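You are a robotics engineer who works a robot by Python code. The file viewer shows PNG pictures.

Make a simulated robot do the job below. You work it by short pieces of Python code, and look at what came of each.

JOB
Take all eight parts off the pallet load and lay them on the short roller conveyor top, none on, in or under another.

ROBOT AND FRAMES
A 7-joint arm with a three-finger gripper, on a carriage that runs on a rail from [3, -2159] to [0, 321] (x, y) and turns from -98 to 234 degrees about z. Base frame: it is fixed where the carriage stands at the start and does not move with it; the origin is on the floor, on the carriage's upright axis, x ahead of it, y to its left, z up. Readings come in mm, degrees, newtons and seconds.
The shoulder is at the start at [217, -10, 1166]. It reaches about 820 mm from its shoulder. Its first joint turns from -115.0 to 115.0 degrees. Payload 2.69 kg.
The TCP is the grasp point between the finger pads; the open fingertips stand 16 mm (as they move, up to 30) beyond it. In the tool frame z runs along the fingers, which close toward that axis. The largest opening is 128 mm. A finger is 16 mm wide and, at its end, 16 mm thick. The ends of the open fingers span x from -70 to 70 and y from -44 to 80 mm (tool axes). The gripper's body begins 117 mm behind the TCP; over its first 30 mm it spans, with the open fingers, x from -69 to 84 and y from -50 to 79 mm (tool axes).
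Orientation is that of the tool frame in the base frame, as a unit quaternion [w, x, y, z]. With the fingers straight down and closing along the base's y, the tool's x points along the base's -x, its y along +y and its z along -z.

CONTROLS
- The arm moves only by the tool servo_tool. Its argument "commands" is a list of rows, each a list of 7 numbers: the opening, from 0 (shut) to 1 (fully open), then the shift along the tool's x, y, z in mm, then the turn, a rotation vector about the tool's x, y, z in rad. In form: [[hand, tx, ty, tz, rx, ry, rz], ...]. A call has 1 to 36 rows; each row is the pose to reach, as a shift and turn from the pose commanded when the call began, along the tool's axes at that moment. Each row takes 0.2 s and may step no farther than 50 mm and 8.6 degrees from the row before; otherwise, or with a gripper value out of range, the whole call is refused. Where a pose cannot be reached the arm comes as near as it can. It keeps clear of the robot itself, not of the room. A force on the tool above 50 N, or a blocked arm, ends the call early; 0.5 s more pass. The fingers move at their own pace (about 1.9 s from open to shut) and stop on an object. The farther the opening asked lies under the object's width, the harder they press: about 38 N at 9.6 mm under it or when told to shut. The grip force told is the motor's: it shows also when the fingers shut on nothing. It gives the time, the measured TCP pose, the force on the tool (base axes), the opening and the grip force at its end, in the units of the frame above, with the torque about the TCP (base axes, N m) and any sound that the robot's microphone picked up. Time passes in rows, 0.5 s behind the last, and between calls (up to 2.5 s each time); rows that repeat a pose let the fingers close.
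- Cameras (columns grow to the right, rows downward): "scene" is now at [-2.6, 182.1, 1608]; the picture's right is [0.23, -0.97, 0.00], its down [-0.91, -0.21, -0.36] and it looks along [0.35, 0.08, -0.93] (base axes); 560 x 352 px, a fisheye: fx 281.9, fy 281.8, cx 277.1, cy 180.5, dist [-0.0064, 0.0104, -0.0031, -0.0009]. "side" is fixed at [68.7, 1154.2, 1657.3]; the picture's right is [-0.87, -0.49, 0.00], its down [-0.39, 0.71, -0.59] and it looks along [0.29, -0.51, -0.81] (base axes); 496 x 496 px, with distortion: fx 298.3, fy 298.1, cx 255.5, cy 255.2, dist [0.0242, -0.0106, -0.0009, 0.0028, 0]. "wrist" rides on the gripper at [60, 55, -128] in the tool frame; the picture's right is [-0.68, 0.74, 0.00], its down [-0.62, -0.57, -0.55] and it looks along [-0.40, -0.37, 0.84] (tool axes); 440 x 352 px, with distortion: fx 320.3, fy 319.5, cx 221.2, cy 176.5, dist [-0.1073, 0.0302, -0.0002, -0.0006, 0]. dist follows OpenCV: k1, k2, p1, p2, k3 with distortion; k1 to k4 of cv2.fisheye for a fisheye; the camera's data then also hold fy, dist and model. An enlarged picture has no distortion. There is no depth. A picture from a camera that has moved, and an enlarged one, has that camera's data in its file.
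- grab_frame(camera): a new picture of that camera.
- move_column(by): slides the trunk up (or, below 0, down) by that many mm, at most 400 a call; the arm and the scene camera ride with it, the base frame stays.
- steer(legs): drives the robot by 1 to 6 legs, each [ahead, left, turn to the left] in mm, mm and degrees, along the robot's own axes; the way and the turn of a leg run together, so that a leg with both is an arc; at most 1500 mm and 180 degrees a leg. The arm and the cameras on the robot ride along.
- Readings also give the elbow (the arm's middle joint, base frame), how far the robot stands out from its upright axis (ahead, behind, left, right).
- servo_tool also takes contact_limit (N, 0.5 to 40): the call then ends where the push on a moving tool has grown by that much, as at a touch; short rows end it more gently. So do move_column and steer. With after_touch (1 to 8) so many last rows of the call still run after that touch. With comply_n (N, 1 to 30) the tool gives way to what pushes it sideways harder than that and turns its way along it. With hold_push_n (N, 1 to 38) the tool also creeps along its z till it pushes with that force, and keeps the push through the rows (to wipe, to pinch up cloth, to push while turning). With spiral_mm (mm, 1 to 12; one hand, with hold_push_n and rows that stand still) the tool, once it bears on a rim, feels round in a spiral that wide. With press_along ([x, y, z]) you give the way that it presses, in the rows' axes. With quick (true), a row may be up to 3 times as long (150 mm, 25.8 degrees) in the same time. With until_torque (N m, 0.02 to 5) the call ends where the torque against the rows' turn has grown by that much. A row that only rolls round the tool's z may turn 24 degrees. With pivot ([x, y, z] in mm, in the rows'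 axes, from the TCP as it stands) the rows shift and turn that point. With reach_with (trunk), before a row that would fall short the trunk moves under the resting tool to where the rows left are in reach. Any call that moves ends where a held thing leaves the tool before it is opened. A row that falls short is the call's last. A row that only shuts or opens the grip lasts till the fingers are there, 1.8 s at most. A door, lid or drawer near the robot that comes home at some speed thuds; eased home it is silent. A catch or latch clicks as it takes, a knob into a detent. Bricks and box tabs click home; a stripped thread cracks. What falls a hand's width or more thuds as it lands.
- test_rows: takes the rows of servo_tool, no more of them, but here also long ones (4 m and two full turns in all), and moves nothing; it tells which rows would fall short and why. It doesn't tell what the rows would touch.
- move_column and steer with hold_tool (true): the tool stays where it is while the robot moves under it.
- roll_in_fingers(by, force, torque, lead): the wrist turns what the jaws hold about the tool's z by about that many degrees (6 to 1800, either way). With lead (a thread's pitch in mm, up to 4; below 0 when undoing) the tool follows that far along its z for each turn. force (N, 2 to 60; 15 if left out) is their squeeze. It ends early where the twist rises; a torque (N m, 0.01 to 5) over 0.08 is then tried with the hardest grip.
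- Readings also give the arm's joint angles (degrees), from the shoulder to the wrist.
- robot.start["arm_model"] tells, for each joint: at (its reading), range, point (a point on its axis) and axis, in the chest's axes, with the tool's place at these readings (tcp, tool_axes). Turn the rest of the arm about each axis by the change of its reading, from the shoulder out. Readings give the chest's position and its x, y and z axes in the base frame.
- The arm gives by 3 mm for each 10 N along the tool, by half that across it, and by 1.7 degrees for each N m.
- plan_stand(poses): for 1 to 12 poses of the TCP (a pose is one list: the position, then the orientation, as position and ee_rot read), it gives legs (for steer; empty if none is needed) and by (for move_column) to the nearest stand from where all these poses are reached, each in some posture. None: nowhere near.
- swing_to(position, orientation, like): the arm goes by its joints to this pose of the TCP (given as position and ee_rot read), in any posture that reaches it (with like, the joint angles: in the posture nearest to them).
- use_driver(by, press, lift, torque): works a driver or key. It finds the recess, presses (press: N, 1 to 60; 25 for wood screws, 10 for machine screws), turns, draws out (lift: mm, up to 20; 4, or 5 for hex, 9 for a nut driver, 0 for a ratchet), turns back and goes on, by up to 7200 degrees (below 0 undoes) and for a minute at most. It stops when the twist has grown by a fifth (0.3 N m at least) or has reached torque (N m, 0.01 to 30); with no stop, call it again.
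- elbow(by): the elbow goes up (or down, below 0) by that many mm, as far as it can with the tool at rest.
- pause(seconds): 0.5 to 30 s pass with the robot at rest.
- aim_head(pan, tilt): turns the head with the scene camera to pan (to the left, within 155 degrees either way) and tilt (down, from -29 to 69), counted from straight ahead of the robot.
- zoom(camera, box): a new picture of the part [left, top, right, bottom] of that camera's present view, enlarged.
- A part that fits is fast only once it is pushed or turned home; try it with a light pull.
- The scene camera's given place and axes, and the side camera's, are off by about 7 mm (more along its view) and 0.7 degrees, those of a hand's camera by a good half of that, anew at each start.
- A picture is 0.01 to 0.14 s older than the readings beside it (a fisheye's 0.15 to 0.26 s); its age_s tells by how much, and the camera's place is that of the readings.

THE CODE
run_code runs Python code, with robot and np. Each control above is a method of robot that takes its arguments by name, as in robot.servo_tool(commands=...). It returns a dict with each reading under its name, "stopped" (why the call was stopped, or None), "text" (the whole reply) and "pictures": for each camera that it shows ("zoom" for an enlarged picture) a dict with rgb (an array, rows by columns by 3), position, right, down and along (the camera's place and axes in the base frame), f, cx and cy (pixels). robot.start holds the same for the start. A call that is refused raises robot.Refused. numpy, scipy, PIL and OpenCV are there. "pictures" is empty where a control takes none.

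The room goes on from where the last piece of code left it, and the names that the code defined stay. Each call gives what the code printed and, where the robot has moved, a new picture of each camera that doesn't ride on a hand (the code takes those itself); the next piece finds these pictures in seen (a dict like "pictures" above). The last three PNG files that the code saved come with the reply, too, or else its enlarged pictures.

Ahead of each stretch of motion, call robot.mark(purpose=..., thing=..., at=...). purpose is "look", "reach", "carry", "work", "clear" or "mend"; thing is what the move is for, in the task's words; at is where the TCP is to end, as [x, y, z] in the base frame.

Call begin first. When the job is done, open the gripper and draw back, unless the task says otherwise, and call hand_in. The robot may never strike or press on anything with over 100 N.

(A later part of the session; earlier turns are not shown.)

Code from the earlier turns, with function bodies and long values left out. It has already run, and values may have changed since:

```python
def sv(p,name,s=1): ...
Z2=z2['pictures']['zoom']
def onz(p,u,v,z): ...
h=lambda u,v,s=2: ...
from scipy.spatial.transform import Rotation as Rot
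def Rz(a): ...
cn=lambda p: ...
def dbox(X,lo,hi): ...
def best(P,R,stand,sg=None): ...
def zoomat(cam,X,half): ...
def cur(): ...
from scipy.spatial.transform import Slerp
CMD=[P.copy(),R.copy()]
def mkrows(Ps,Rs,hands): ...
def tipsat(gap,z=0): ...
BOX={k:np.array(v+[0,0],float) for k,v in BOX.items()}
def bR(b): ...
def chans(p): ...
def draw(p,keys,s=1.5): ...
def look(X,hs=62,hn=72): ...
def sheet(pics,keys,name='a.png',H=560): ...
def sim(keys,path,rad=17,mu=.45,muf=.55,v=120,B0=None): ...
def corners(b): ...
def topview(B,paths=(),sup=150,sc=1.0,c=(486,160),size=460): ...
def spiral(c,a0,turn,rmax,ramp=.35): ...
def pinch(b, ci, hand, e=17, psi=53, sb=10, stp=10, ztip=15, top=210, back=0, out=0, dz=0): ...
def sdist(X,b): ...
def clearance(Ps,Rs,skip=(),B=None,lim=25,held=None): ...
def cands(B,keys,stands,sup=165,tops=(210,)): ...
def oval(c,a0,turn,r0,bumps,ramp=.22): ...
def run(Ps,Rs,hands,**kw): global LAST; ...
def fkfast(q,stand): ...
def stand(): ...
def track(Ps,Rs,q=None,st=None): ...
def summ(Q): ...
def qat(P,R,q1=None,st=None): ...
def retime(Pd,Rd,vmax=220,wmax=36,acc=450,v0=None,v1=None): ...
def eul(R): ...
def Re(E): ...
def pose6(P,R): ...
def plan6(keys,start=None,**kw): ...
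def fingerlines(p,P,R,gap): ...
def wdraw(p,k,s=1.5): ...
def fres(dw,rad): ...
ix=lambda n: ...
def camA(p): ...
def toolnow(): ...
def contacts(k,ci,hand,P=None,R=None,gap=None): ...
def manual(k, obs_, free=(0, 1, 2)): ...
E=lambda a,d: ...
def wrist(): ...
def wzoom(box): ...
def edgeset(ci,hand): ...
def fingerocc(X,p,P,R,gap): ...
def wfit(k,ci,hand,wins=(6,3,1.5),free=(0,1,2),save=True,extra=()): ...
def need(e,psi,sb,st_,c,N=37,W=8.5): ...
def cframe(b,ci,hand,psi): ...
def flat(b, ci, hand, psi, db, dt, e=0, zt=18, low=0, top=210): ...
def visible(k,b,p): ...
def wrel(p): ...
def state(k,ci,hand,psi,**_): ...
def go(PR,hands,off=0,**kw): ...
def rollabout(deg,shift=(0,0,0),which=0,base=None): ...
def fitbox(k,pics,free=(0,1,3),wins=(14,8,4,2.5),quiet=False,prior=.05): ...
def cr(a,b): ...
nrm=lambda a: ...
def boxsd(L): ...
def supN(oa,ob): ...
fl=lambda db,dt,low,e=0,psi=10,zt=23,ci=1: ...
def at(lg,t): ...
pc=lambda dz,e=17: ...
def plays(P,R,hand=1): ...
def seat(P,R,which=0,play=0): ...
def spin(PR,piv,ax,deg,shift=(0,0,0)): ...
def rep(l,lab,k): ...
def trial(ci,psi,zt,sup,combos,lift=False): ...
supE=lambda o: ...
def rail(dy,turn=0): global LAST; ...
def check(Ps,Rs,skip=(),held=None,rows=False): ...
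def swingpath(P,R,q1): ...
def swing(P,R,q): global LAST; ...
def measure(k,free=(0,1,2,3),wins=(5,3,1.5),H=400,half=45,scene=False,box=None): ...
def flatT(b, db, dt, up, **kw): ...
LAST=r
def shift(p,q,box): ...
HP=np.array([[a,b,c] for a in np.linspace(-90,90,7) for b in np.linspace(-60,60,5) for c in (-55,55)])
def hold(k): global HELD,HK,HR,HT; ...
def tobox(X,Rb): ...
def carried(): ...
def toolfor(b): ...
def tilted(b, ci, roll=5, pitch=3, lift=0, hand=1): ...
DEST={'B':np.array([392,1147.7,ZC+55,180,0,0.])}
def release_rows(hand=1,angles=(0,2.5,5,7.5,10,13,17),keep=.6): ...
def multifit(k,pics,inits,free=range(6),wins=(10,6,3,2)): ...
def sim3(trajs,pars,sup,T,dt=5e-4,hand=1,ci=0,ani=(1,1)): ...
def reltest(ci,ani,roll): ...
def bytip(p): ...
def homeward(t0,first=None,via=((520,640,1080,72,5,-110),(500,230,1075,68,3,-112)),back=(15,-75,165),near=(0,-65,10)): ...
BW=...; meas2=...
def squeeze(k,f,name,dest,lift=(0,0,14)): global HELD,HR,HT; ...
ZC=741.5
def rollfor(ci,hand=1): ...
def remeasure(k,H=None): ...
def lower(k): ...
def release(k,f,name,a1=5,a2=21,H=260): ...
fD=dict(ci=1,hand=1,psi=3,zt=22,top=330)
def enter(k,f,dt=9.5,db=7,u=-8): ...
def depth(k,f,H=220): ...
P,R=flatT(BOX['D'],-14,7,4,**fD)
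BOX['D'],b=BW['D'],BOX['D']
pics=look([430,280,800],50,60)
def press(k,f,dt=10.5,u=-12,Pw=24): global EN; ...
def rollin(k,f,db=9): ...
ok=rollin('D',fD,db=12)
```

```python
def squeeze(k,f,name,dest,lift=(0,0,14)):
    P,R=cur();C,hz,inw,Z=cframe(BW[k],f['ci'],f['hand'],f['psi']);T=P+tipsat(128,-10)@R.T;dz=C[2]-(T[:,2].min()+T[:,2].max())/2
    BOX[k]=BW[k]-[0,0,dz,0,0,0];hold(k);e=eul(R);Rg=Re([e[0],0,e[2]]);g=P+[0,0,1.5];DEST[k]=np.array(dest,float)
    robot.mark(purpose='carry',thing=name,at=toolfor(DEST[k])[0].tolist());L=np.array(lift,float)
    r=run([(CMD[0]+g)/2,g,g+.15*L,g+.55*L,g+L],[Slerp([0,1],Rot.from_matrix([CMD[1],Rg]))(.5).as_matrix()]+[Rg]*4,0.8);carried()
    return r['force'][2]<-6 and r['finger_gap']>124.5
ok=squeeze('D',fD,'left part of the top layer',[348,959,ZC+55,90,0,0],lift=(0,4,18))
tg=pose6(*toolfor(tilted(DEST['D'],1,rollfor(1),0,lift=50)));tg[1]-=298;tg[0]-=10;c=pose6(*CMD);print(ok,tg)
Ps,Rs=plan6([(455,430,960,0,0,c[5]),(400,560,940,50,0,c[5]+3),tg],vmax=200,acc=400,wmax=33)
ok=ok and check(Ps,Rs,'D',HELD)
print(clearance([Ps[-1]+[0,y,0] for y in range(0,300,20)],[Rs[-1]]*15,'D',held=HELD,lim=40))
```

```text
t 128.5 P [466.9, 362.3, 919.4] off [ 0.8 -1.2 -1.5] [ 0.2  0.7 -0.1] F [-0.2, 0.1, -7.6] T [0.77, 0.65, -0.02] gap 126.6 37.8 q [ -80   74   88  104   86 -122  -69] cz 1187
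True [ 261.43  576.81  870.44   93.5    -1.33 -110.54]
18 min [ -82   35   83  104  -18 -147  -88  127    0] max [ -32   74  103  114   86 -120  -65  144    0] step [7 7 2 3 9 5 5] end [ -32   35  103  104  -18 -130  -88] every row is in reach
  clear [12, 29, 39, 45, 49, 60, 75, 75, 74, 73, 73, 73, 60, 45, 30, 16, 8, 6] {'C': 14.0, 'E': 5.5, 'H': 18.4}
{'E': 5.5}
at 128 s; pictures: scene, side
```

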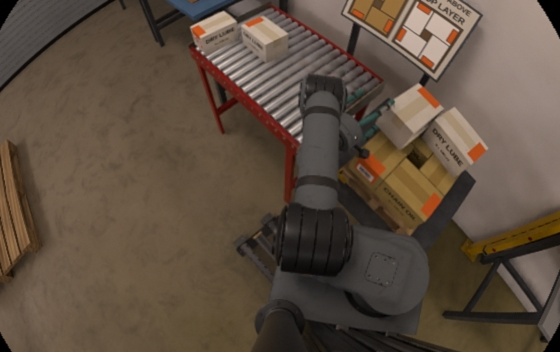

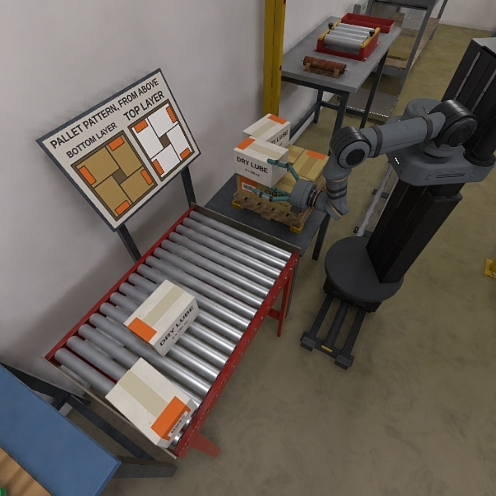

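```python
tg[2]+=50
Ps,Rs=plan6([(455,430,960,0,0,c[5]),(400,560,950,50,0,c[5]+3),tg],vmax=200,acc=400,wmax=33);print(clearance(Ps[2:],Rs[2:],'D',held=HELD,lim=35))
r=run(Ps,Rs,.8)
def todest(k,ci,lift=14):
    Ps,Rs=plan6([pose6(*toolfor(tilted(DEST[k],ci,rollfor(ci),0,lift=lift)))],vmax=150,acc=400);print(clearance(Ps,Rs,k,held=HELD,lim=20));return run(Ps,Rs,.8)
if not r['stopped']:
    rail(316-stand()[0]);remeasure('D');todest('D',1);carried()
```

```text
{'E': 32.0}
t 132.9 P [263.5, 576.2, 917.8] off [ 2.1 -0.6 -2.6] [-0.8  0.4 -0.3] F [0.2, 0.4, -8.5] T [-0.64, 0.71, 0.02] gap 126.6 38.0 q [ -39   47   92  116  -24 -127  -91] cz 1184
rail None t 135.3 [ 310.2   34.7 1184.7] [262.8, 868.4, 918.9] F [-0.2, 0.5, -7.6] gap 126.6 38.8
D [350.8 952.4 903.4  89.   -0.2  10.1] n 443 med 0.31
  vs carried [ 1.3 -0.1 -0.2 -1.  -0.   0. ]
{'conv': 7.6, 'A': 18.1}
t 137.3 P [273.3, 871.4, 833.0] off [ 1.7 -2.  -1.3] [-0.7  0.4 -0.3] F [0.5, -0.4, -7.9] T [-0.74, 0.68, 0.02] gap 126.6 38.0 q [ -35   42  109   92  -26 -122  -86] cz 1185
at 137 s; pictures: scene, side, a.png
```

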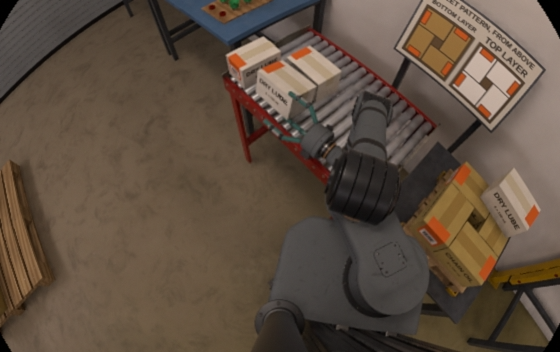

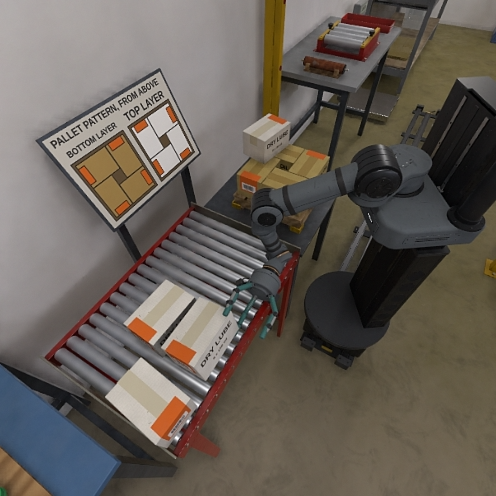

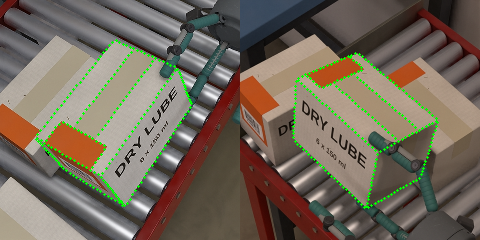

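```python
def release(k,f,name,a1=5,a2=21,frac=.45,H=240):
    hd=f['hand'];s1=rollabout(-a1*hd);T=s1[0]+tipsat(127.6)@s1[1].T;T=T[np.argsort(T[:,2])];piv=T[0]+frac*(T[2]-T[0])
    PR=[tuple(CMD)]+([rollabout(-a1*hd*.55),s1] if a1 else [])+[spin(s1,piv,s1[1][:,2],a*hd) for a in np.linspace(0,a2,7)[1:]]
    robot.mark(purpose='clear',thing=name,at=PR[-1][0].tolist());r=go(PR,1.)
    d=DEST[k];dist=np.linalg.norm(d[:3]-[69,1154,1657]);pics=look(d[:3],int(62000/dist),52)
    multifit(k,pics,[d+[0,dy,0,a,0,0] for a in (-9,0,7) for dy in (-14,0,14)],free=(0,1,3));sheet(pics,k,H=H);return r
r=lower('D')
if r['force'][2]>-7:release('D',fD,'left part of the top layer');state('D',**fD)
```

```text
STOP stopped in row 6: the force on the tool changed by as much as was asked; the commanded pose now lies on the row's line, as far along as the tool got
t 139.1 P [272.2, 875.2, 818.4] off [0. 0. 0.] [0. 0. 0.] F [-0.2, -0.8, -4.1] T [-0.63, 0.46, -0.16] gap 126.6 37.9 q [ -35   42  111   87  -25 -122  -85] cz 1185 stopped in row 6: the force on the tool changed by as much as was asked; the commanded pose now lies on the row's line, as far along as the tool got
  lowest 737.5 finger 743.7
t 141.3 P [270.8, 872.1, 832.9] off [-1.2 -2.9  4.9] [ 1.2 -3.   0.5] F [-1.2, 0.2, 10.2] T [0.59, -1.5, 0.06] gap 128.1 0.3 q [ -35   42  109   89  -26 -123  -72] cz 1185
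D [335.6 954.8 796.5  88.8   0.    0. ] n 150 med 0.61
low/top (inside, play, zt) [  7.1 -27.7  24.8] [54.8 17.  22.8] e -2.0 dpsi 2.4
at 141 s; pictures: scene, side, a.png
```

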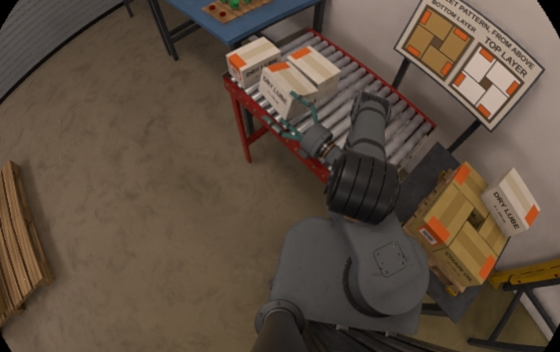

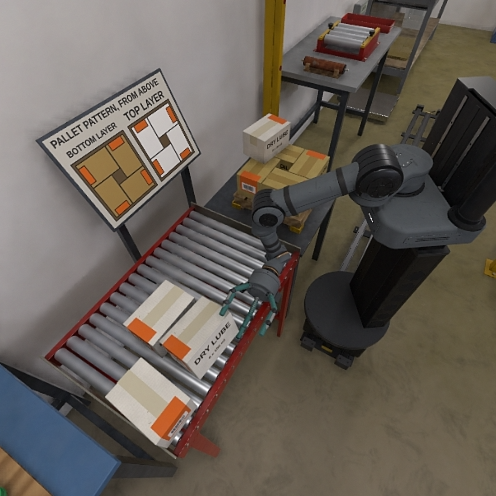

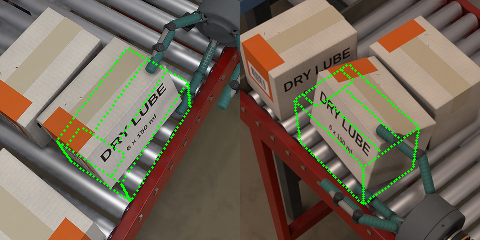

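```python
pics=look(DEST['D'][:3],66,52);multifit('D',pics,[[360,955,808,a,0,t] for a in (84,90) for t in (10,14)]);state('D',**fD)
r=go([rollabout(a,which=2) for a in (2,4,6)],1.)
def settled(k,H=240):
    d=DEST[k];dist=np.linalg.norm(d[:3]-[69,1154,1657]);pics=look(d[:3],int(62000/dist),52)
    multifit(k,pics,[d+[0,dy,0,a,0,0] for a in (-10,-2,6) for dy in (-14,0,14)],free=(0,1,3));sheet(pics,k,H=H)
settled('D');state('D',**fD)
```

```text
D [367.1 952.2 807.3  83.    1.8  13.9] n 418 med 0.33
low/top (inside, play, zt) [-3.  -0.1 19.1] [16.2 -2.5 23.9] e 1.0 dpsi 8.3
t 143.1 P [268.1, 872.9, 834.1] off [-0.  -1.7 -0.3] [-0.2  0.1 -0. ] F [0.1, 0.0, 0.2] T [0.01, -0.02, 0.01] gap 127.8 0.0 q [ -36   42  108   92  -25 -123  -65] cz 1184
D [354.3 953.3 796.5  84.2   0.    0. ] n 435 med 0.22
low/top (inside, play, zt) [-19.4 -28.7  19.2] [-78.8  12.4  11. ] e -0.8 dpsi 6.4
at 143 s; pictures: scene, side, a.png
```

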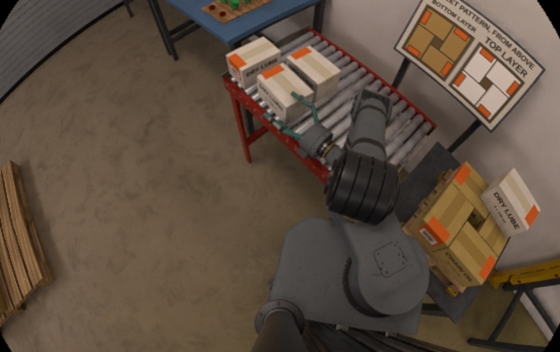

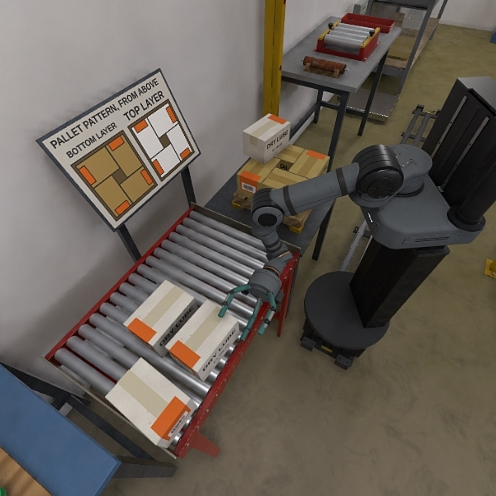

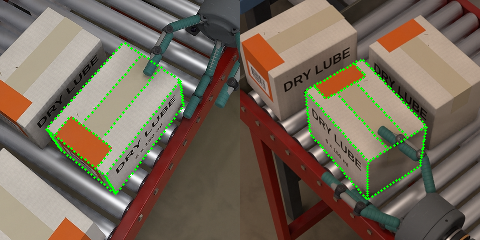

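```python
pC=dict(ci=2,hand=1,psi=0,zt=105,top=330)
def pushpose(b,s,f,z=33):  # s: how far the lower finger's flank has gone past the face
    return flat(b,db=s-9,dt=s-9,low=-z,**f)
t0=pose6(*pushpose(BOX['C'],-30,pC));print(t0);dy=stand()[0]-0;t0[1]+=dy;c=pose6(*CMD)
Ps,Rs=plan6([np.r_[c[:3]+[-5,-55,25],c[3:]],(480,700,960,55,0,-105),t0],vmax=220,acc=600,wmax=40)
robot.mark(purpose='reach',thing='far part of the top layer',at=pushpose(BOX['C'],0,pC)[0].tolist())
if check(Ps,Rs):
    r=run(Ps,Rs,1.);rail(-dy);b=BOX['C'].copy()
    robot.mark(purpose='work',thing='far part of the top layer, slid to overhang',at=pushpose(b,36,pC)[0].tolist())
    Ps,Rs=plan6([pose6(*pushpose(b,36,pC))],vmax=70,acc=300);r=run(Ps,Rs,1.)
    pics=look(b[:3]-[0,40,0],45,55);multifit('C',pics,[b+[-.17*s,-s,0,a,0,0] for s in (34,44) for a in (-5,0,5)],free=(0,1,3));sheet(pics,'C',H=240);print(corners(BOX['C']))
```

```text
[ 664.08  256.99  936.9    -9.89    0.   -120.  ]
17 min [ -51   43   84   93  -32 -144  -87  124    0] max [ -24   80  108  125   65 -108  -65  144    0] step [ 6  6  3  8 11  8  7] end [ -44   57   86   93   65 -108  -86] every row is in reach
  clear [9, 15, 41, 62, 80, 94, 104, 110, 114, 117, 119, 120, 120, 120, 119, 117, 115] {'conv': 8.6, 'D': 11.5}
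t 147.0 P [664.8, 566.2, 935.1] off [ 0.7 -0.9 -1.8] [-0.3  0.3  0. ] F [-0.1, 0.0, 0.2] T [0.05, 0.01, -0.03] gap 127.8 0.1 q [ -44   58   86   92   64 -107  -87] cz 1184
rail None t 149.4 [   8.    34.7 1183.3] [666.1, 263.7, 935.6] F [-0.2, -0.1, -0.3] gap 127.8 0.0
t 151.1 P [651.9, 194.4, 937.1] off [-0.8  2.4  0.2] [0.2 0.2 0.3] F [1.0, 2.9, 0.9] T [0.22, 0.04, -0.15] gap 127.7 0.0 q [ -44   70   85  101   58 -117  -79] cz 1183
C [604.7  65.9 904.7 -98.1   0.    0. ] n 329 med 0.38
[[651.37 -31.69]
 [676.8  146.51]
 [558.01 163.46]
 [532.57 -14.73]]
at 151 s; pictures: scene, side, a.png
```

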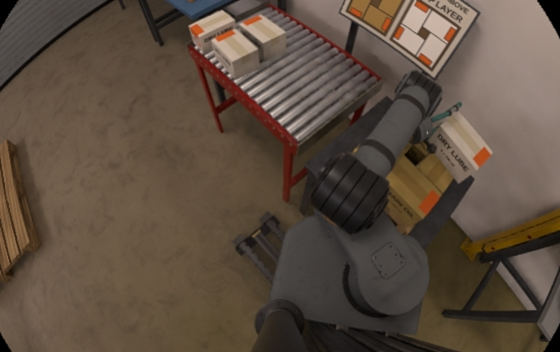

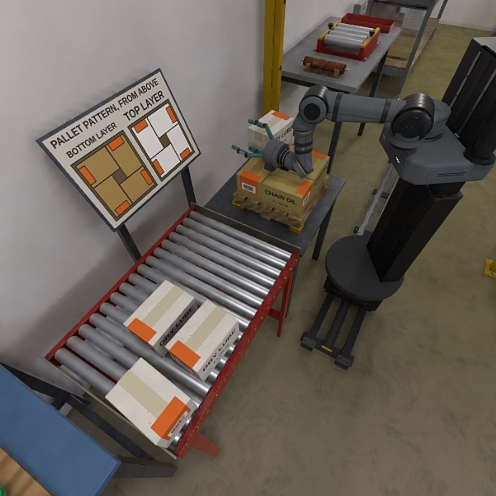

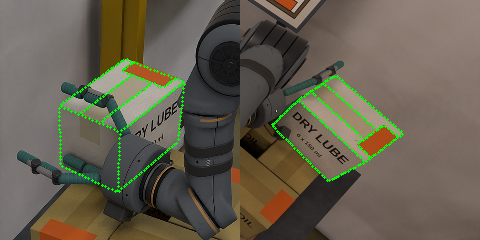

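```python
fC=dict(ci=3,hand=1,psi=3,zt=20,top=330)
t0=pose6(*flatT(BOX['C'],-16,6,6,**fC));c=pose6(*CMD)
Ps,Rs=plan6([(600,250,950,-5,0,-120),(430,190,965,35,0,-118),(420,-20,965,70,0,-115),np.r_[t0[:3]+[-35,-55,15],t0[3:]],t0],vmax=200,acc=600,wmax=40,v1=(15,70))
robot.mark(purpose='reach',thing='far part of the top layer',at=t0[:3].tolist())
def prelook(k,f):
    meas2(k,[BOX[k]],H=200);BOX[k],b=BW[k],BOX[k];state(k,**f);BOX[k]=b
ok=check(Ps,Rs)
if ok and min(clearance(Ps[1:],Rs[1:]).values())>3 and track(Ps,Rs)[:,5].min()>-160:
    r=run(Ps,Rs,1.);prelook('C',fC)
```

```text
17 min [ -60   53   80   52  -87 -158 -107  -23    0] max [  35  135   99  132   59 -106  -31  144    0] step [16 20  5 12 48 24 34] end [  33   53   99   52  -76 -144  -32] every row is in reach
  clear [-1, 13, 17, 22, 29, 32, 33, 34, 35, 34, 36, 40, 47, 45, 17, 7, -1] {'C': -0.8, 'G': -0.9, 'H': 10.7}
at 151 s; pictures: scene, side
```

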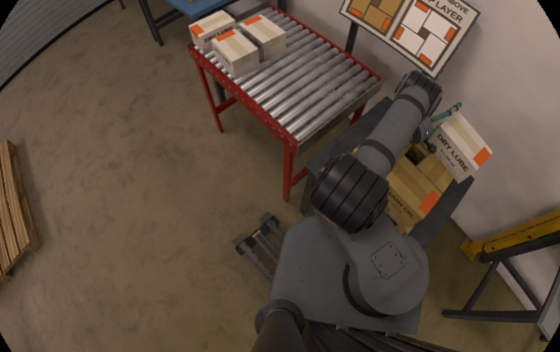

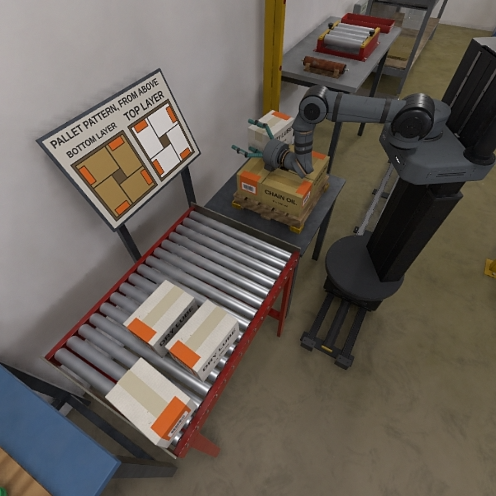

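```python
fC['zt']=18;t0=pose6(*flatT(BOX['C'],-16,6,6,**{**fC,'zt':14}))
Ps,Rs=plan6([(660,235,945,-10,0,-120),(660,230,1090,0,3,-120),(590,40,1085,45,3,-118),(480,-90,1060,78,0,-113),np.r_[t0[:3]+[-15,-60,10],t0[3:]],t0],vmax=220,acc=600,wmax=40,v1=(15,70))
ok=check(Ps,Rs);Q=track(Ps,Rs)
if ok and min(clearance(Ps[1:],Rs[1:]).values())>3 and Q[:,5].min()>-160 and Q[:,7].min()>15:
    r=run(Ps,Rs,1.);prelook('C',fC)
```

```text
20 min [ -45   32   51   63  -84 -139  -90  117    0] max [  55   78   95  138   59 -106  -40  144    0] step [12  9  9  9 21  8  9] end [  49   34   95   65  -84 -131  -47] every row is in reach
  clear [3, 24, 30, 26, 34, 46, 50, 50, 48, 45, 41, 43, 42, 48, 55, 56, 41, 17, 8, 5] {'C': 3.1, 'G': 5.0, 'H': 12.0}
t 155.6 P [490.6, -15.6, 919.8] off [-1.6 -2.5  1. ] [-0.2  0.5 -0.1] F [-0.1, 1.2, 0.0] T [-0.01, 0.0, -0.03] gap 128.1 0.1 q [  48   36   94   65  -84 -131  -47] cz 1183
C [604.2  64.5 904.7 -98.2   0.    0. ] n 422 med 0.38
C [603.8  63.7 906.  -98.2   0.    0. ] n 33 med 0.09
low/top (inside, play, zt) [-17.   -8.8  13. ] [ 6.1  5.4 13.6] e 0.3 dpsi 0.0
at 156 s; pictures: scene, side, a.png
```

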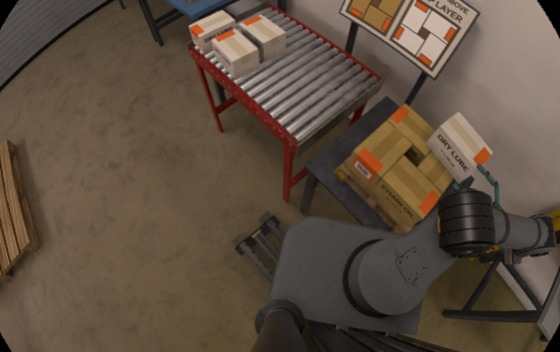

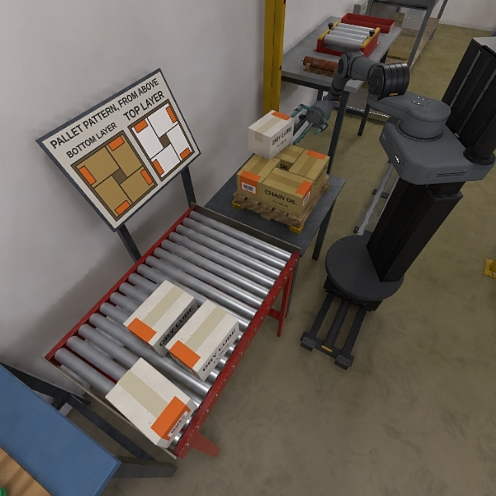

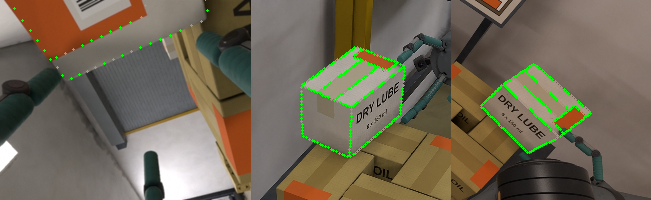

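```python
ok=press('C',fC,dt=10) and rollin('C',fC,db=10.5) and squeeze('C',fC,'far part of the top layer',[662,913,ZC+55,-90,0,0],lift=(0,-2,18))
if ok:
    dy=316-stand()[0];tg=pose6(*toolfor(tilted(DEST['C'],3,rollfor(3),0,lift=130)));tg[1]-=dy;c=pose6(*CMD);print(tg)
    Ps,Rs=plan6([np.r_[c[:3]+[0,-5,70],c[3:]],(590,250,975,70,0,c[5]),tg],vmax=220,acc=400,wmax=33);ok=check(Ps,Rs,'C',HELD)
```

```text
t 156.9 P [497.5, -8.8, 909.5] off [-1.8  0.4  7.1] [ 0.1 -2.1 -0.1] F [1.5, 0.9, 23.8] T [0.25, -1.04, 0.02] gap 128.1 1.0 q [  49   32   98   61  -81 -132  -46] cz 1185
t 158.2 P [506.6, -11.7, 900.4] off [-3.8 -1.5  5.3] [ 0.2 -2.3  0.5] F [-4.3, 2.7, 23.9] T [0.22, -1.11, 0.16] gap 128.1 0.4 q [  51   29  101   54  -77 -135  -50] cz 1184
C [604.2  64.7 903.2 -98.4   0.4  -0.5] n 416 med 0.42
C [604.8  65.4 902.9 -98.4   0.4  -0.5] n 36 med 0.15
low/top (inside, play, zt) [ 9.9  0.8 17. ] [10.4 -2.  16.9] e -0.0 dpsi 0.7
t 160.1 P [507.7, -14.9, 920.2] off [ 1.1 -1.2  0.3] [-0.6  0.9 -0.1] F [-1.0, -0.1, -8.6] T [-0.69, 0.82, 0.01] gap 126.5 37.7 q [  48   33   96   60  -80 -133  -52] cz 1184
[ 587.58  513.41  950.47   93.61   -0.65 -110.01]
17 min [   0   18   79   53  -81 -134  -77  144    0] max [  48   52   95   95  -49 -102  -46  144    0] step [7 5 5 9 4 5 6] end [   2   18   95   53  -49 -102  -46] every row is in reach
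  clear [13, 28, 46, 51, 55, 54, 52, 48, 45, 41, 36, 32, 35, 49, 46, 43, 42] {'G': 12.9}
at 160 s; pictures: scene, side, b.png
```

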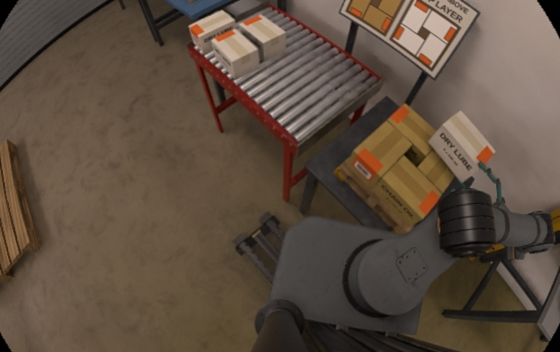

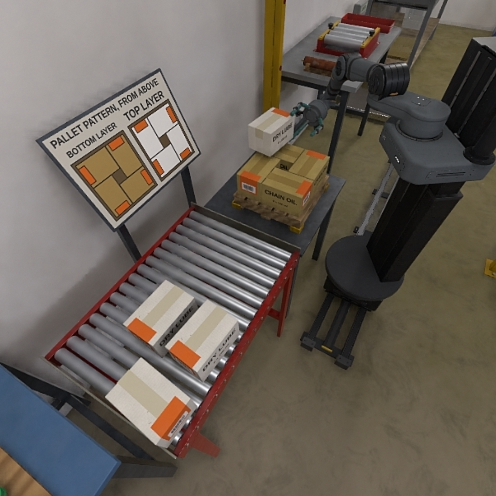

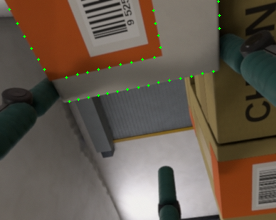

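```python
def column(by):
    global LAST
    Pm,Rm=cur();r=robot.move_column(by=by);LAST=r;CMD[0]=CMD[0]+cur()[0]-Pm;print('column',r['stopped'],np.round(stand(),1),r['position'],r['force']);return r
def putdown(k,f,name):
    r=lower(k)
    if not(r['stopped'] and r['force'][2]>-7.2):print('no touch');return
    r=release(k,f,name,a1=0,a2=23,frac=.62)
    if np.linalg.norm(r['wrist_torque'])>.4:
        r=go([rollabout(a,which=2) for a in (2,4,6)],1.);settled(k)
r=run(Ps,Rs,.8)
if not r['stopped']:
    rail(dy);column(-105);remeasure('C');r=todest('C',3);carried()
    if np.linalg.norm(cur()[0]-CMD[0])<5:putdown('C',fC,'far part of the top layer')
```

```text
t 164.8 P [590.0, 511.5, 949.5] off [ 2.4 -1.9 -1. ] [-0.5  0.  -0.2] F [-0.6, 0.1, -7.9] T [-0.75, 0.7, -0.01] gap 126.5 38.4 q [   3   18   96   52  -49 -102  -46] cz 1188
rail None t 167.4 [ 317.1   34.8 1187.9] [591.0, 823.0, 947.9] F [0.2, 0.9, -8.6] gap 126.5 37.5
column None [ 319.5   34.9 1078.3] [590.6, 823.0, 843.3] [0.0, -1.2, -8.0]
C [674.5 912.7 827.3 -89.4   0.1  11. ] n 427 med 0.3
  vs carried [-0.4 -1.1 -0.4  0.5  0.4  0.8]
{'conv': 9.5}
t 170.0 P [589.0, 823.3, 832.0] off [ 1.9 -0.9 -2.4] [-0.4 -0.1 -0.2] F [0.3, 0.0, -8.5] T [-0.77, 0.67, 0.0] gap 126.5 37.8 q [   3   17   96   53  -49 -101  -49] cz 1078
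STOP stopped in row 6: the force on the tool changed by as much as was asked; the commanded pose now lies on the row's line, as far along as the tool got
t 171.9 P [588.9, 824.3, 818.5] off [0. 0. 0.] [0. 0. 0.] F [-0.7, 0.3, -3.4] T [-0.8, 0.52, 0.0] gap 126.5 37.8 q [   4   15   99   48  -49 -100  -49] cz 1078 stopped in row 6: the force on the tool changed by as much as was asked; the commanded pose now lies on the row's line, as far along as the tool got
  lowest 738.4 finger 743.6
t 174.2 P [591.2, 821.8, 838.7] off [ 2.9 -2.6  4.7] [ 1.8 -3.8 -1. ] F [4.7, 0.4, 8.6] T [0.74, -1.94, -0.18] gap 129.1 0.7 q [   6   14   95   55  -46 -102  -31] cz 1078
C [672.2 909.7 796.5 -93.6   0.    0. ] n 124 med 0.49
t 175.1 P [582.8, 822.9, 830.1] off [-1.2 -1.2  2.3] [ 0.3 -0.3 -0.3] F [-0.4, -0.1, 4.6] T [0.07, -0.28, 0.02] gap 127.8 0.4 q [   7   12   95   57  -47 -100  -24] cz 1078
C [658.1 911.2 796.5 -94.2   0.    0. ] n 397 med 0.32
at 175 s; pictures: scene, side, a.png
```

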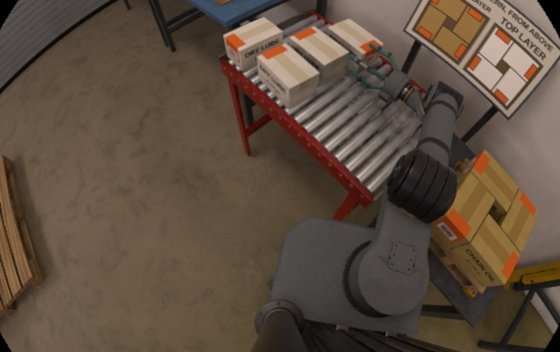

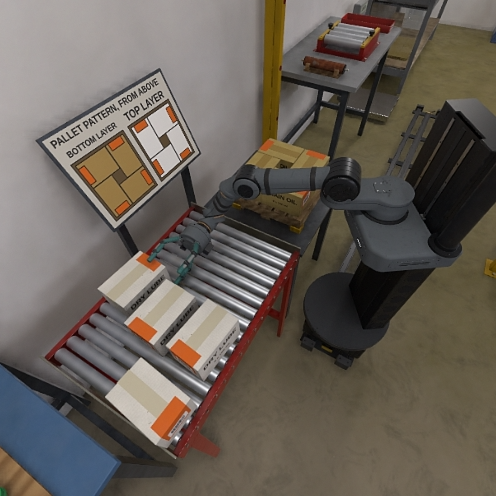

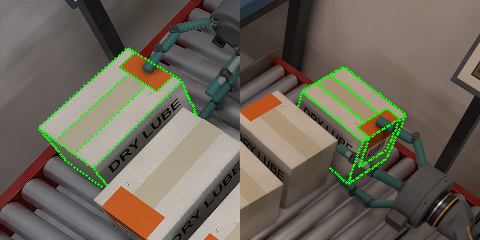

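```python
pics=[cn(zoomat('scene',[486,160,800],75))]
for k in 'EFGH':fitbox(k,pics,wins=(5,3,2),quiet=True)
pics=look([480,980,800],150,75)
for k in 'ABCD':fitbox(k,pics,wins=(7,4,2),quiet=True)
print({k:BOX[k][[0,1,3]].round(1).tolist() for k in BOX})
def slotcheck(d,ci,pitch=0):
    b=tilted(np.array(d,float),ci,rollfor(ci),pitch);s1=flatT(b,9,9,-.8,ci=ci,hand=1,psi=3,zt=19,top=330);T=s1[0]+tipsat(127.6)@s1[1].T;T=T[np.argsort(T[:,2])]
    PR=[spin(s1,T[0]+.7*(T[2]-T[0]),s1[1][:,2],a) for a in (0,10,20,28)]
    print(d[:2],[clearance([p],[R_],('conv','C'),lim=12) for p,R_ in PR],[int(best(*s1,(y,35,1078),1)[0]) for y in (318,200,100)])
slotcheck([450,791,796.5,180,0,0],0);slotcheck([450,653,796.5,180,0,0],0);slotcheck([662,683,796.5,90,0,0],1);slotcheck([662,729,796.5,90,0,0],1);slotcheck([660,745,796.5,180,0,0],0);slotcheck([485,729,796.5,90,0,0],1);slotcheck([345,729,796.5,90,0,0],1)
for uv in ((190,838),(731,957)):print(onz(cn(Z2),*h(*uv),740))
sv(np.zeros((8,8,3),np.uint8),'a.png')
```

```text
{'A': [506.4, 955.5, 86.5], 'B': [376.1, 1157.6, 174.7], 'C': [658.2, 911.0, -94.3], 'D': [354.6, 950.3, 84.2], 'E': [424.5, 251.4, 179.9], 'F': [394.6, 99.1, -90.0], 'G': [546.9, 69.6, -0.1], 'H': [577.0, 221.6, 89.9]}
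[450, 791] [{'plateR': 5.1}, {'plateR': 11.9}, {}, {}] [42, 51, 59]
[450, 653] [{'plateR': 5.6, 'E': -51.5}, {'plateR': 6.3, 'E': -51.7}, {'plateR': 1.8, 'E': -51.9}, {'plateR': -0.4, 'E': -51.9}] [42, 43, 47]
[662, 683] [{'plateR': 6.8, 'H': -51.5}, {'plateR': 3.4, 'H': -51.7}, {'plateR': -0.4, 'H': -51.9}, {'plateR': -2.1, 'H': -51.9}] [41, 39, 28]
[662, 729] [{'plateR': 8.5, 'H': -5.5}, {'H': -5.7}, {'H': -5.9}, {'H': -5.9}] [42, 36, 17]
[660, 745] [{}, {}, {}, {}] [54, 45, 26]
[485, 729] [{'plateR': 8.5, 'E': -5.4}, {'E': -5.6}, {'E': -5.7}, {'E': -5.8}] [51, 54, 59]
[345, 729] [{'plateR': 8.5}, {}, {}, {}] [27, 33, 45]
[321.04 326.78 740.  ]
[322.91  -4.66 740.  ]
at 175 s; pictures: a.png
```

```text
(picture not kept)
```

```python
c=pose6(*CMD)
Ps,Rs=plan6([np.r_[c[:3]+[-3,-12,22],c[3:]],np.r_[c[:3]+[0,-70,25],c[3:]],bytip((655,750,774)),bytip((655,800,772)),bytip((656,925,772))],vmax=150,v1=(115,70))
robot.mark(purpose='work',thing='fourth part, moved along the rollers to make room',at=Ps[-1].tolist())
print([round(min(clearance([p],[R_],lim=900).values())) for p,R_ in zip(Ps[:10],Rs)],clearance(Ps,Rs,'C'))
r=run(Ps,Rs,1.)
DEST['C']=BOX['C']+[0,106,0,0,0,0];settled('C',H=200)
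def flank(x,y,hd=0,e=12,z=812):
    E_=[hd,e,-120];return np.r_[np.array([x,y+8.5,z])-Re(E_)@tipsat(127.6)[0],E_]
dy=stand()[0]-0;t0=flank(460,345)+[0,dy,0,0,0,0];c=pose6(*CMD)
Ps,Rs=plan6([np.r_[c[:3]+[-5,-90,40],c[3:]],(570,740,930,50,14,-105),t0],vmax=220,acc=600,wmax=40);ok=check(Ps,Rs)
print([clearance([p[:3]],[Re(p[3:])],lim=15) for p in (flank(460,345),flank(460,311),flank(605,311))])
```

```text
[2, 16, 23, 24, 26, 27, 25, 14, 8, -5] {'conv': 6.0}
t 179.1 P [653.8, 933.6, 846.2] off [-1.  -1.1  1.3] [-0.2  0.4  0.1] F [0.3, -2.0, 0.6] T [-0.06, -0.01, 0.0] gap 127.8 0.1 q [  3   3  88  38 -71 -58 -18] cz 1078
C [ 657.9 1015.1  796.5  -90.1    0.     0. ] n 356 med 0.35
14 min [ -71    5   54   45  -68 -112  -81  119    0] max [  2  64  85 137  79 -59 -22 144   0] step [10  9  8 18 15  9 13] end [ -71   57   64  125   79 -102  -81] every row is in reach
  clear [6, 32, 51, 62, 76, 83, 84, 83, 81, 79, 77, 71, 66, 64] {'C': 6.4}
[{}, {'E': -5.9}, {'E': -3.6, 'H': -6.1}]
at 179 s; pictures: scene, side, a.png
```

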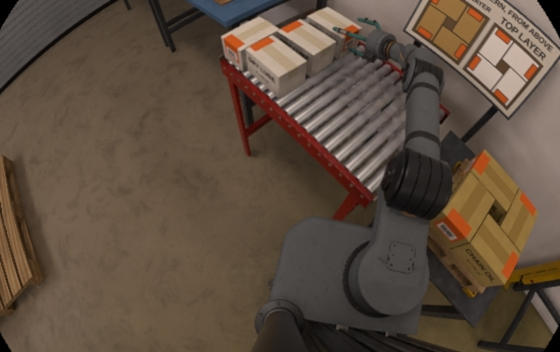

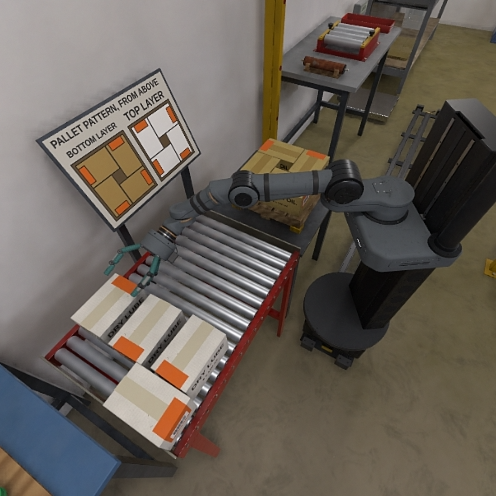

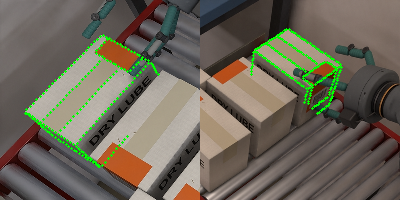

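```python
robot.mark(purpose='reach',thing='bottom layer parts',at=flank(460,311)[:3].tolist())
r=run(Ps,Rs,1.);rail(-dy)
robot.mark(purpose='work',thing='bottom layer parts, slid to overhang the pallet',at=flank(605,266)[:3].tolist())
r=run(*plan6([flank(458,266)],vmax=70,acc=300),1.)
def bottom(keys,dys,H=260):
    pics=look([486,130,800],70,80)
    for k,d in zip(keys,dys):BOX[k][1]+=d
    for k in keys:b=BOX[k].copy();multifit(k,pics,[b+[0,s,0,a,0,0] for s in (-5,3) for a in (-3,0,3)],free=(0,1,3),wins=(7,4,2))
    sheet(pics,keys,H=H)
if not r['stopped'] and abs(r['force'][1])<15:
    r=run(*plan6([flank(462,340),flank(600,345),flank(605,310),flank(605,266)],vmax=170,acc=500,v1=(55,70)),1.)
    bottom('EFGH',[-42]*4);print(corners(BOX['G'])[2],corners(BOX['F'])[3])
```

```text
t 183.0 P [458.0, 706.8, 876.6] off [ 0.8 -1.4  0.4] [0.1 0.5 0.3] F [1.6, -0.4, -0.2] T [-0.01, -0.02, 0.01] gap 127.8 0.1 q [ -73   60   64  124   78 -100  -83] cz 1079
rail None t 185.4 [   1.    34.9 1078.8] [458.1, 391.0, 875.4] F [0.2, -0.1, -0.1] gap 127.8 0.0
t 187.2 P [455.0, 313.0, 876.7] off [-0.2  2.6  0.5] [ 1.   0.4 -0.1] F [-0.8, 6.4, 0.3] T [0.37, 0.09, -0.4] gap 127.5 0.2 q [ -76   76   65  135   72 -116  -69] cz 1079
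t 190.1 P [602.1, 314.2, 875.8] off [-0.1  3.8 -0.4] [1.  0.5 0.1] F [-0.9, 8.9, 0.4] T [0.44, 0.14, -0.58] gap 127.5 0.0 q [-50  60  64 120  54 -98 -88] cz 1079
E [424.8 208.7 794.8 181.3   0.    0. ] n 252 med 0.28
F [396.3  57.  794.8 -88.8   0.    0. ] n 319 med 0.32
G [552.6  30.7 794.8   1.6   0.    0. ] n 251 med 0.49
H [580.8 179.5 794.8  91.4   0.    0. ] n 290 med 0.28
[464.3  -31.83] [338.2 -34.2]
at 190 s; pictures: scene, side, a.png
```

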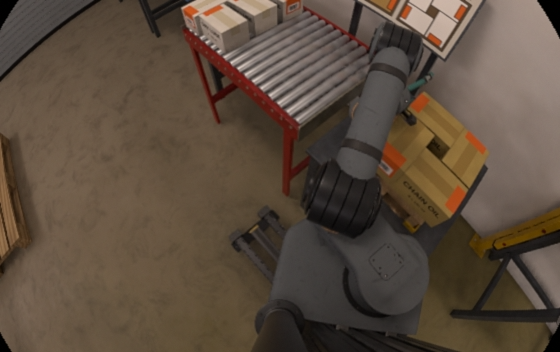

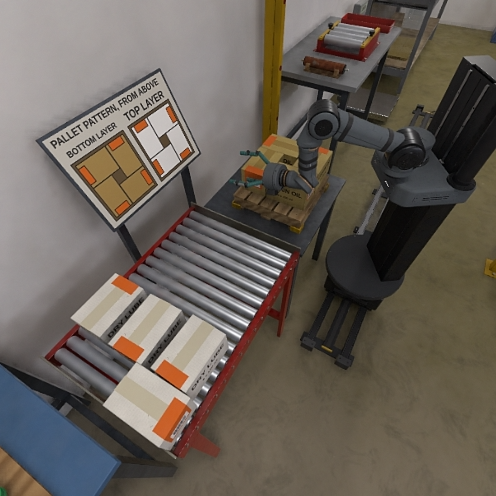

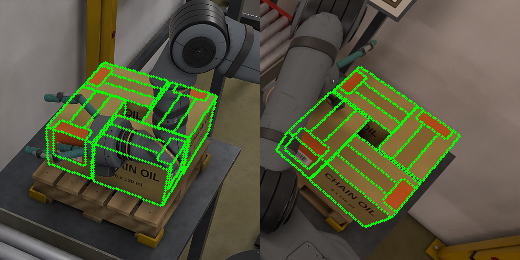

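```python
fF=dict(ci=3,hand=1,psi=3,zt=21,top=330)
def toright(k,f,name,pre):
    t0=pose6(*flatT(BOX[k],-16,6,6,**{**f,'zt':16}))
    Ps,Rs=plan6(pre+[np.r_[t0[:3]+[10,-90,150],80,0,-113],np.r_[t0[:3]+[-12,-60,10],t0[3:]],t0],vmax=235,acc=600,wmax=40,v1=(15,70))
    ok=robot.test_rows(commands=mkrows(Ps,Rs,1))['text'];Q=track(Ps,Rs);cl=[round(min(clearance([p],[R_],lim=900).values())) for p,R_ in zip(Ps,Rs)]
    print(ok,cl,'q6',Q[:,5].min().round(),'self',Q[:,7].min().round(),Q[-1,:7].round())
    robot.mark(purpose='reach',thing=name,at=t0[:3].tolist())
    if ok.startswith('every') and min(cl[2:])>3 and Q[:,5].min()>-162 and Q[:,7].min()>15:
        r=run(Ps,Rs,1.);prelook(k,f);return not r['stopped']
toright('F',fF,'near right part of the bottom layer',[flank(605,300,z=825),(620,300,990,5,6,-120),(540,50,985,50,3,-118)])
```

```text
every row is in reach [2, 11, 20, 43, 57, 61, 61, 59, 56, 53, 49, 52, 50, 55, 60, 63, 59, 42, 18, 8, 6] q6 -133.0 self 33.0 [  44.   62.   91.   82. -125. -119.  -68.]
t 194.9 P [300.0, -39.7, 810.7] off [ 2.  -2.6  1.8] [-0.   0.5  0.2] F [0.0, 0.2, 0.0] T [-0.03, 0.04, -0.04] gap 128.0 0.1 q [  36   71   93   74 -120 -128  -61] cz 1080
F [396.3  57.  794.8 -88.7   0.    0. ] n 305 med 0.21
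F [395.9  57.2 795.8 -88.7   0.    0. ] n 35 med 0.22
low/top (inside, play, zt) [-14.4 -10.   13.2] [ 8.7  6.5 13.2] e 0.0 dpsi 0.1
at 195 s; pictures: scene, side, a.png
```

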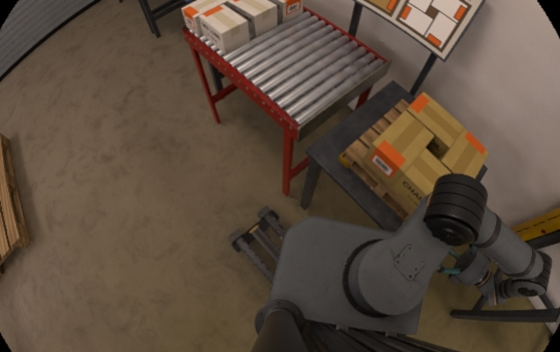

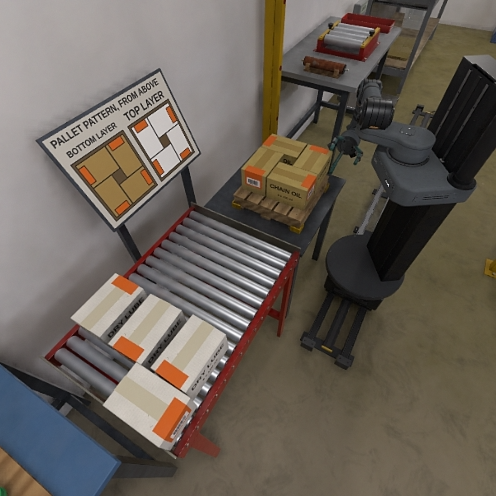

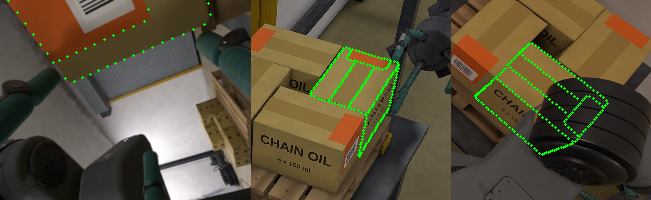

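```python
nmF='near right part of the bottom layer'
ok=press('F',fF,dt=9.5) and rollin('F',fF,db=9.5) and squeeze('F',fF,nmF,[347,758,ZC+55,-90,0,0],lift=(-8,-8,18))
def qcheck(Ps,Rs,k):
    ok=robot.test_rows(commands=mkrows(Ps,Rs,1))['text'];Q=track(Ps,Rs);cl=[round(min(clearance([p],[R_],k,lim=900,held=HELD).values())) for p,R_ in zip(Ps,Rs)]
    st=stand();Y=(np.concatenate([p+HELD@R_.T for p,R_ in zip(Ps,Rs)])-[0,st[0],st[2]])@Rz(st[1])
    print(ok,cl,'q6',Q[:,5].min().round(),'self',Q[:,7].min().round(),'box-chest',dbox(Y,(-70,-100,-215),(165,215,0)).min().round(),Q[-1,:7].round());return ok.startswith('every') and min(cl)>5 and Q[:,5].min()>-162 and Q[:,7].min()>15
if ok:
    tg=pose6(*toolfor(tilted(DEST['F'],3,rollfor(3),0,lift=14)));c=pose6(*CMD)
    Ps,Rs=plan6([np.r_[c[:3]+[-15,-30,175],86,0,c[5]],(490,130,965,72,0,c[5]),(440,480,965,85,0,c[5]),np.r_[tg[:3]+[0,-15,125],tg[3:]],tg],vmax=230,acc=400,wmax=33,v1=(25,80));ok=qcheck(Ps,Rs,'F')
```

```text
t 196.4 P [301.0, -31.8, 800.4] off [-0.2 -2.7  9.3] [ 1.  -1.7  0.4] F [3.3, -0.5, 27.2] T [0.31, -1.12, -0.1] gap 128.0 0.0 q [  36   70   96   73 -120 -128  -62] cz 1081
t 197.5 P [309.9, -31.6, 795.2] off [-1.8 -3.3  8.9] [ 1.  -1.3  0.7] F [-3.4, 1.2, 18.9] T [0.17, -0.91, 0.09] gap 128.0 0.4 q [  36   68   97   70 -117 -129  -69] cz 1081
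F [396.1  57.5 795.  -89.   -0.6  -0.4] n 333 med 0.19
F [397.1  57.1 795.3 -89.   -0.6  -0.4] n 34 med 0.19
low/top (inside, play, zt) [ 5.9  0.8 22.6] [ 9.  -2.1 19.2] e -1.6 dpsi 1.0
t 199.0 P [303.5, -42.4, 815.0] off [ 1.6 -2.8  0.3] [-2.1  2.4  0.3] F [-0.6, 0.5, -10.2] T [-0.92, 0.94, 0.01] gap 127.0 37.8 q [  34   72   91   75 -120 -128  -67] cz 1081
every row is in reach [12, 11, 4, 19, 47, 63, 68, 50, 43, 40, 39, 37, 36, 36, 38, 59, 59, 57, 56, 54, 58, 61, 32, 18, 11, 8, 7] q6 -133.0 self 13.0 box-chest 137.0 [ -53.   47.   87.   97.  -14. -117.  -73.]
at 199 s; pictures: scene, side, b.png
```

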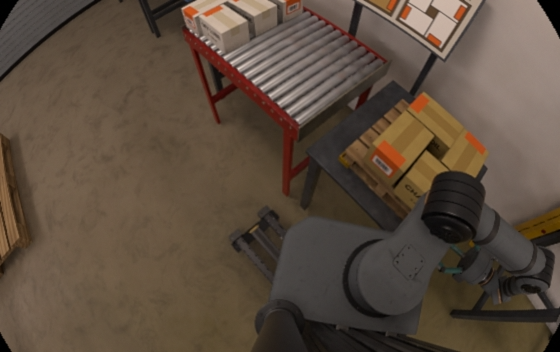

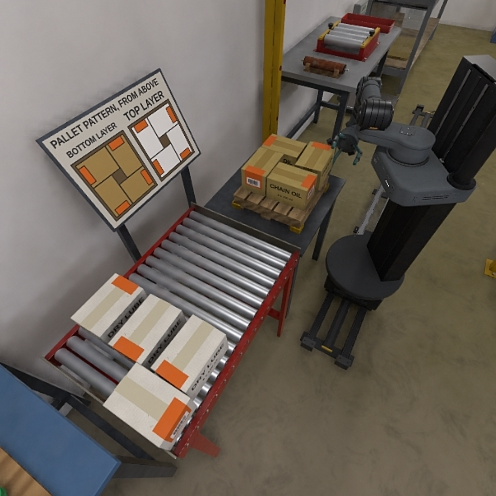

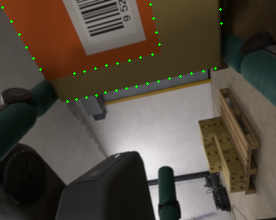

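```python
Ps,Rs=plan6([np.r_[c[:3]+[-20,-25,110],c[3:]],np.r_[c[:3]+[10,-30,175],84,0,c[5]],(520,130,968,72,0,c[5]),(450,480,968,85,0,c[5]),np.r_[tg[:3]+[0,-25,135],tg[3:]],tg],vmax=230,acc=400,wmax=33,v1=(25,80))
def finish(k,f,name):
    remeasure(k,200);b=BOX[k];want=tilted(DEST[k],f['ci'],rollfor(f['ci']),0,lift=14)
    if np.linalg.norm(b[4:]-want[4:])>1.3:todest(k,f['ci'],lift=min(14,(b[:3]+HP@bR(b).T)[:,2].min()-ZC+3));carried()
    r=lower(k)
    if not(r['stopped'] and r['force'][2]>-8.5):print('no touch');return
    r=release(k,f,name,a1=0,a2=28,frac=.7,H=220)
    if np.linalg.norm(r['wrist_torque'])>.5:
        r=go([rollabout(a,which=2) for a in (2,4,6)],1.);settled(k,220)
if qcheck(Ps,Rs,'F'):
    r=run(Ps,Rs,.8)
    if not r['stopped']:finish('F',fF,nmF)
```

```text
every row is in reach [12, 17, 21, 24, 45, 58, 69, 72, 63, 50, 46, 44, 42, 40, 40, 39, 39, 48, 62, 62, 61, 60, 61, 62, 60, 34, 19, 12, 8, 7] q6 -139.0 self 2.0 box-chest 128.0 [ -52.   45.   87.   98.  -14. -117.  -74.]
at 199 s; pictures: scene, side
```

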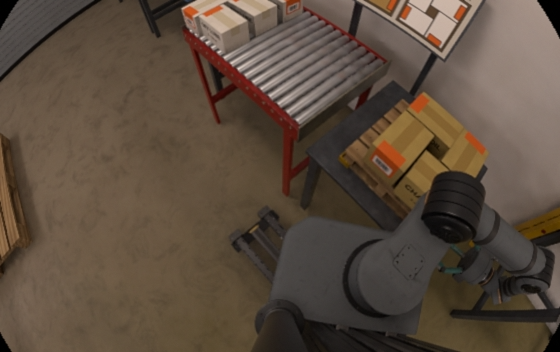

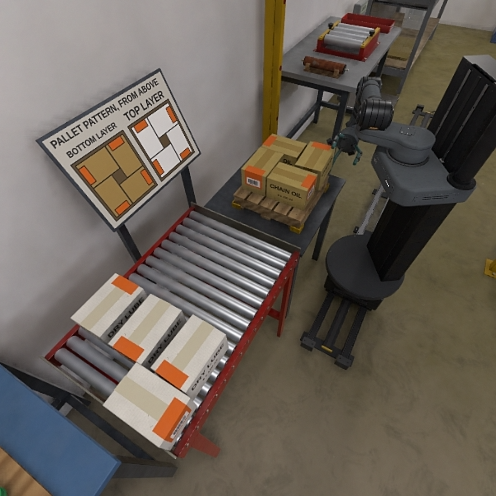

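```python
Ps,Rs=plan6([np.r_[c[:3]+[-14,-60,110],c[3:]],np.r_[c[:3]+[15,-75,175],84,0,c[5]],(520,110,968,72,0,c[5]),(450,480,968,85,0,c[5]),np.r_[tg[:3]+[0,-25,135],tg[3:]],tg],vmax=230,acc=400,wmax=33,v1=(25,80))
if qcheck(Ps,Rs,'F'):
    r=run(Ps,Rs,.8)
    if not r['stopped']:finish('F',fF,nmF)
```

```text
every row is in reach [13, 16, 17, 16, 38, 54, 65, 71, 72, 54, 48, 45, 43, 41, 40, 39, 39, 39, 46, 62, 62, 61, 60, 60, 62, 61, 34, 19, 12, 8, 7] q6 -145.0 self 15.0 box-chest 131.0 [ -51.   44.   87.   98.  -13. -118.  -74.]
t 206.8 P [266.0, 669.8, 837.2] off [-3.8 -1.1  1.5] [-0.1  0.9  0.3] F [-0.7, -0.6, -11.0] T [-0.97, 0.92, 0.01] gap 127.0 38.0 q [ -49   42   85  101  -12 -119  -73] cz 1076
F [353.4 757.4 822.4 -89.2   1.1  10.5] n 440 med 0.26
  vs carried [ 0.8  0.   2.5  0.4  1.3 -0.1]
{'conv': 8.1, 'D': 6.2}
t 207.4 P [265.9, 670.2, 836.8] off [-2.7 -1.5  1.4] [-0.2  0.6  0.3] F [0.9, 0.0, -10.8] T [-0.97, 0.91, 0.04] gap 127.0 38.4 q [ -49   42   84  103  -13 -117  -74] cz 1076
STOP stopped in row 6: the force on the tool changed by as much as was asked; the commanded pose now lies on the row's line, as far along as the tool got
t 209.4 P [266.0, 670.4, 819.8] off [0. 0. 0.] [0. 0. 0.] F [-1.8, -0.1, -8.2] T [-0.81, 0.75, -0.03] gap 127.0 38.5 q [ -49   41   88   99  -12 -117  -74] cz 1076 stopped in row 6: the force on the tool changed by as much as was asked; the commanded pose now lies on the row's line, as far along as the tool got
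  lowest 739.0 finger 744.2
t 211.8 P [263.5, 669.3, 841.9] off [ 0.8 -0.5  1.2] [-0.2  0.2 -0. ] F [0.1, 0.4, -0.7] T [-0.02, 0.0, -0.01] gap 128.0 0.1 q [ -49   42   84  104  -12 -118  -46] cz 1077
F [344.2 754.8 796.5 -88.7   0.    0. ] n 433 med 0.19
at 212 s; pictures: scene, side, a.png
```

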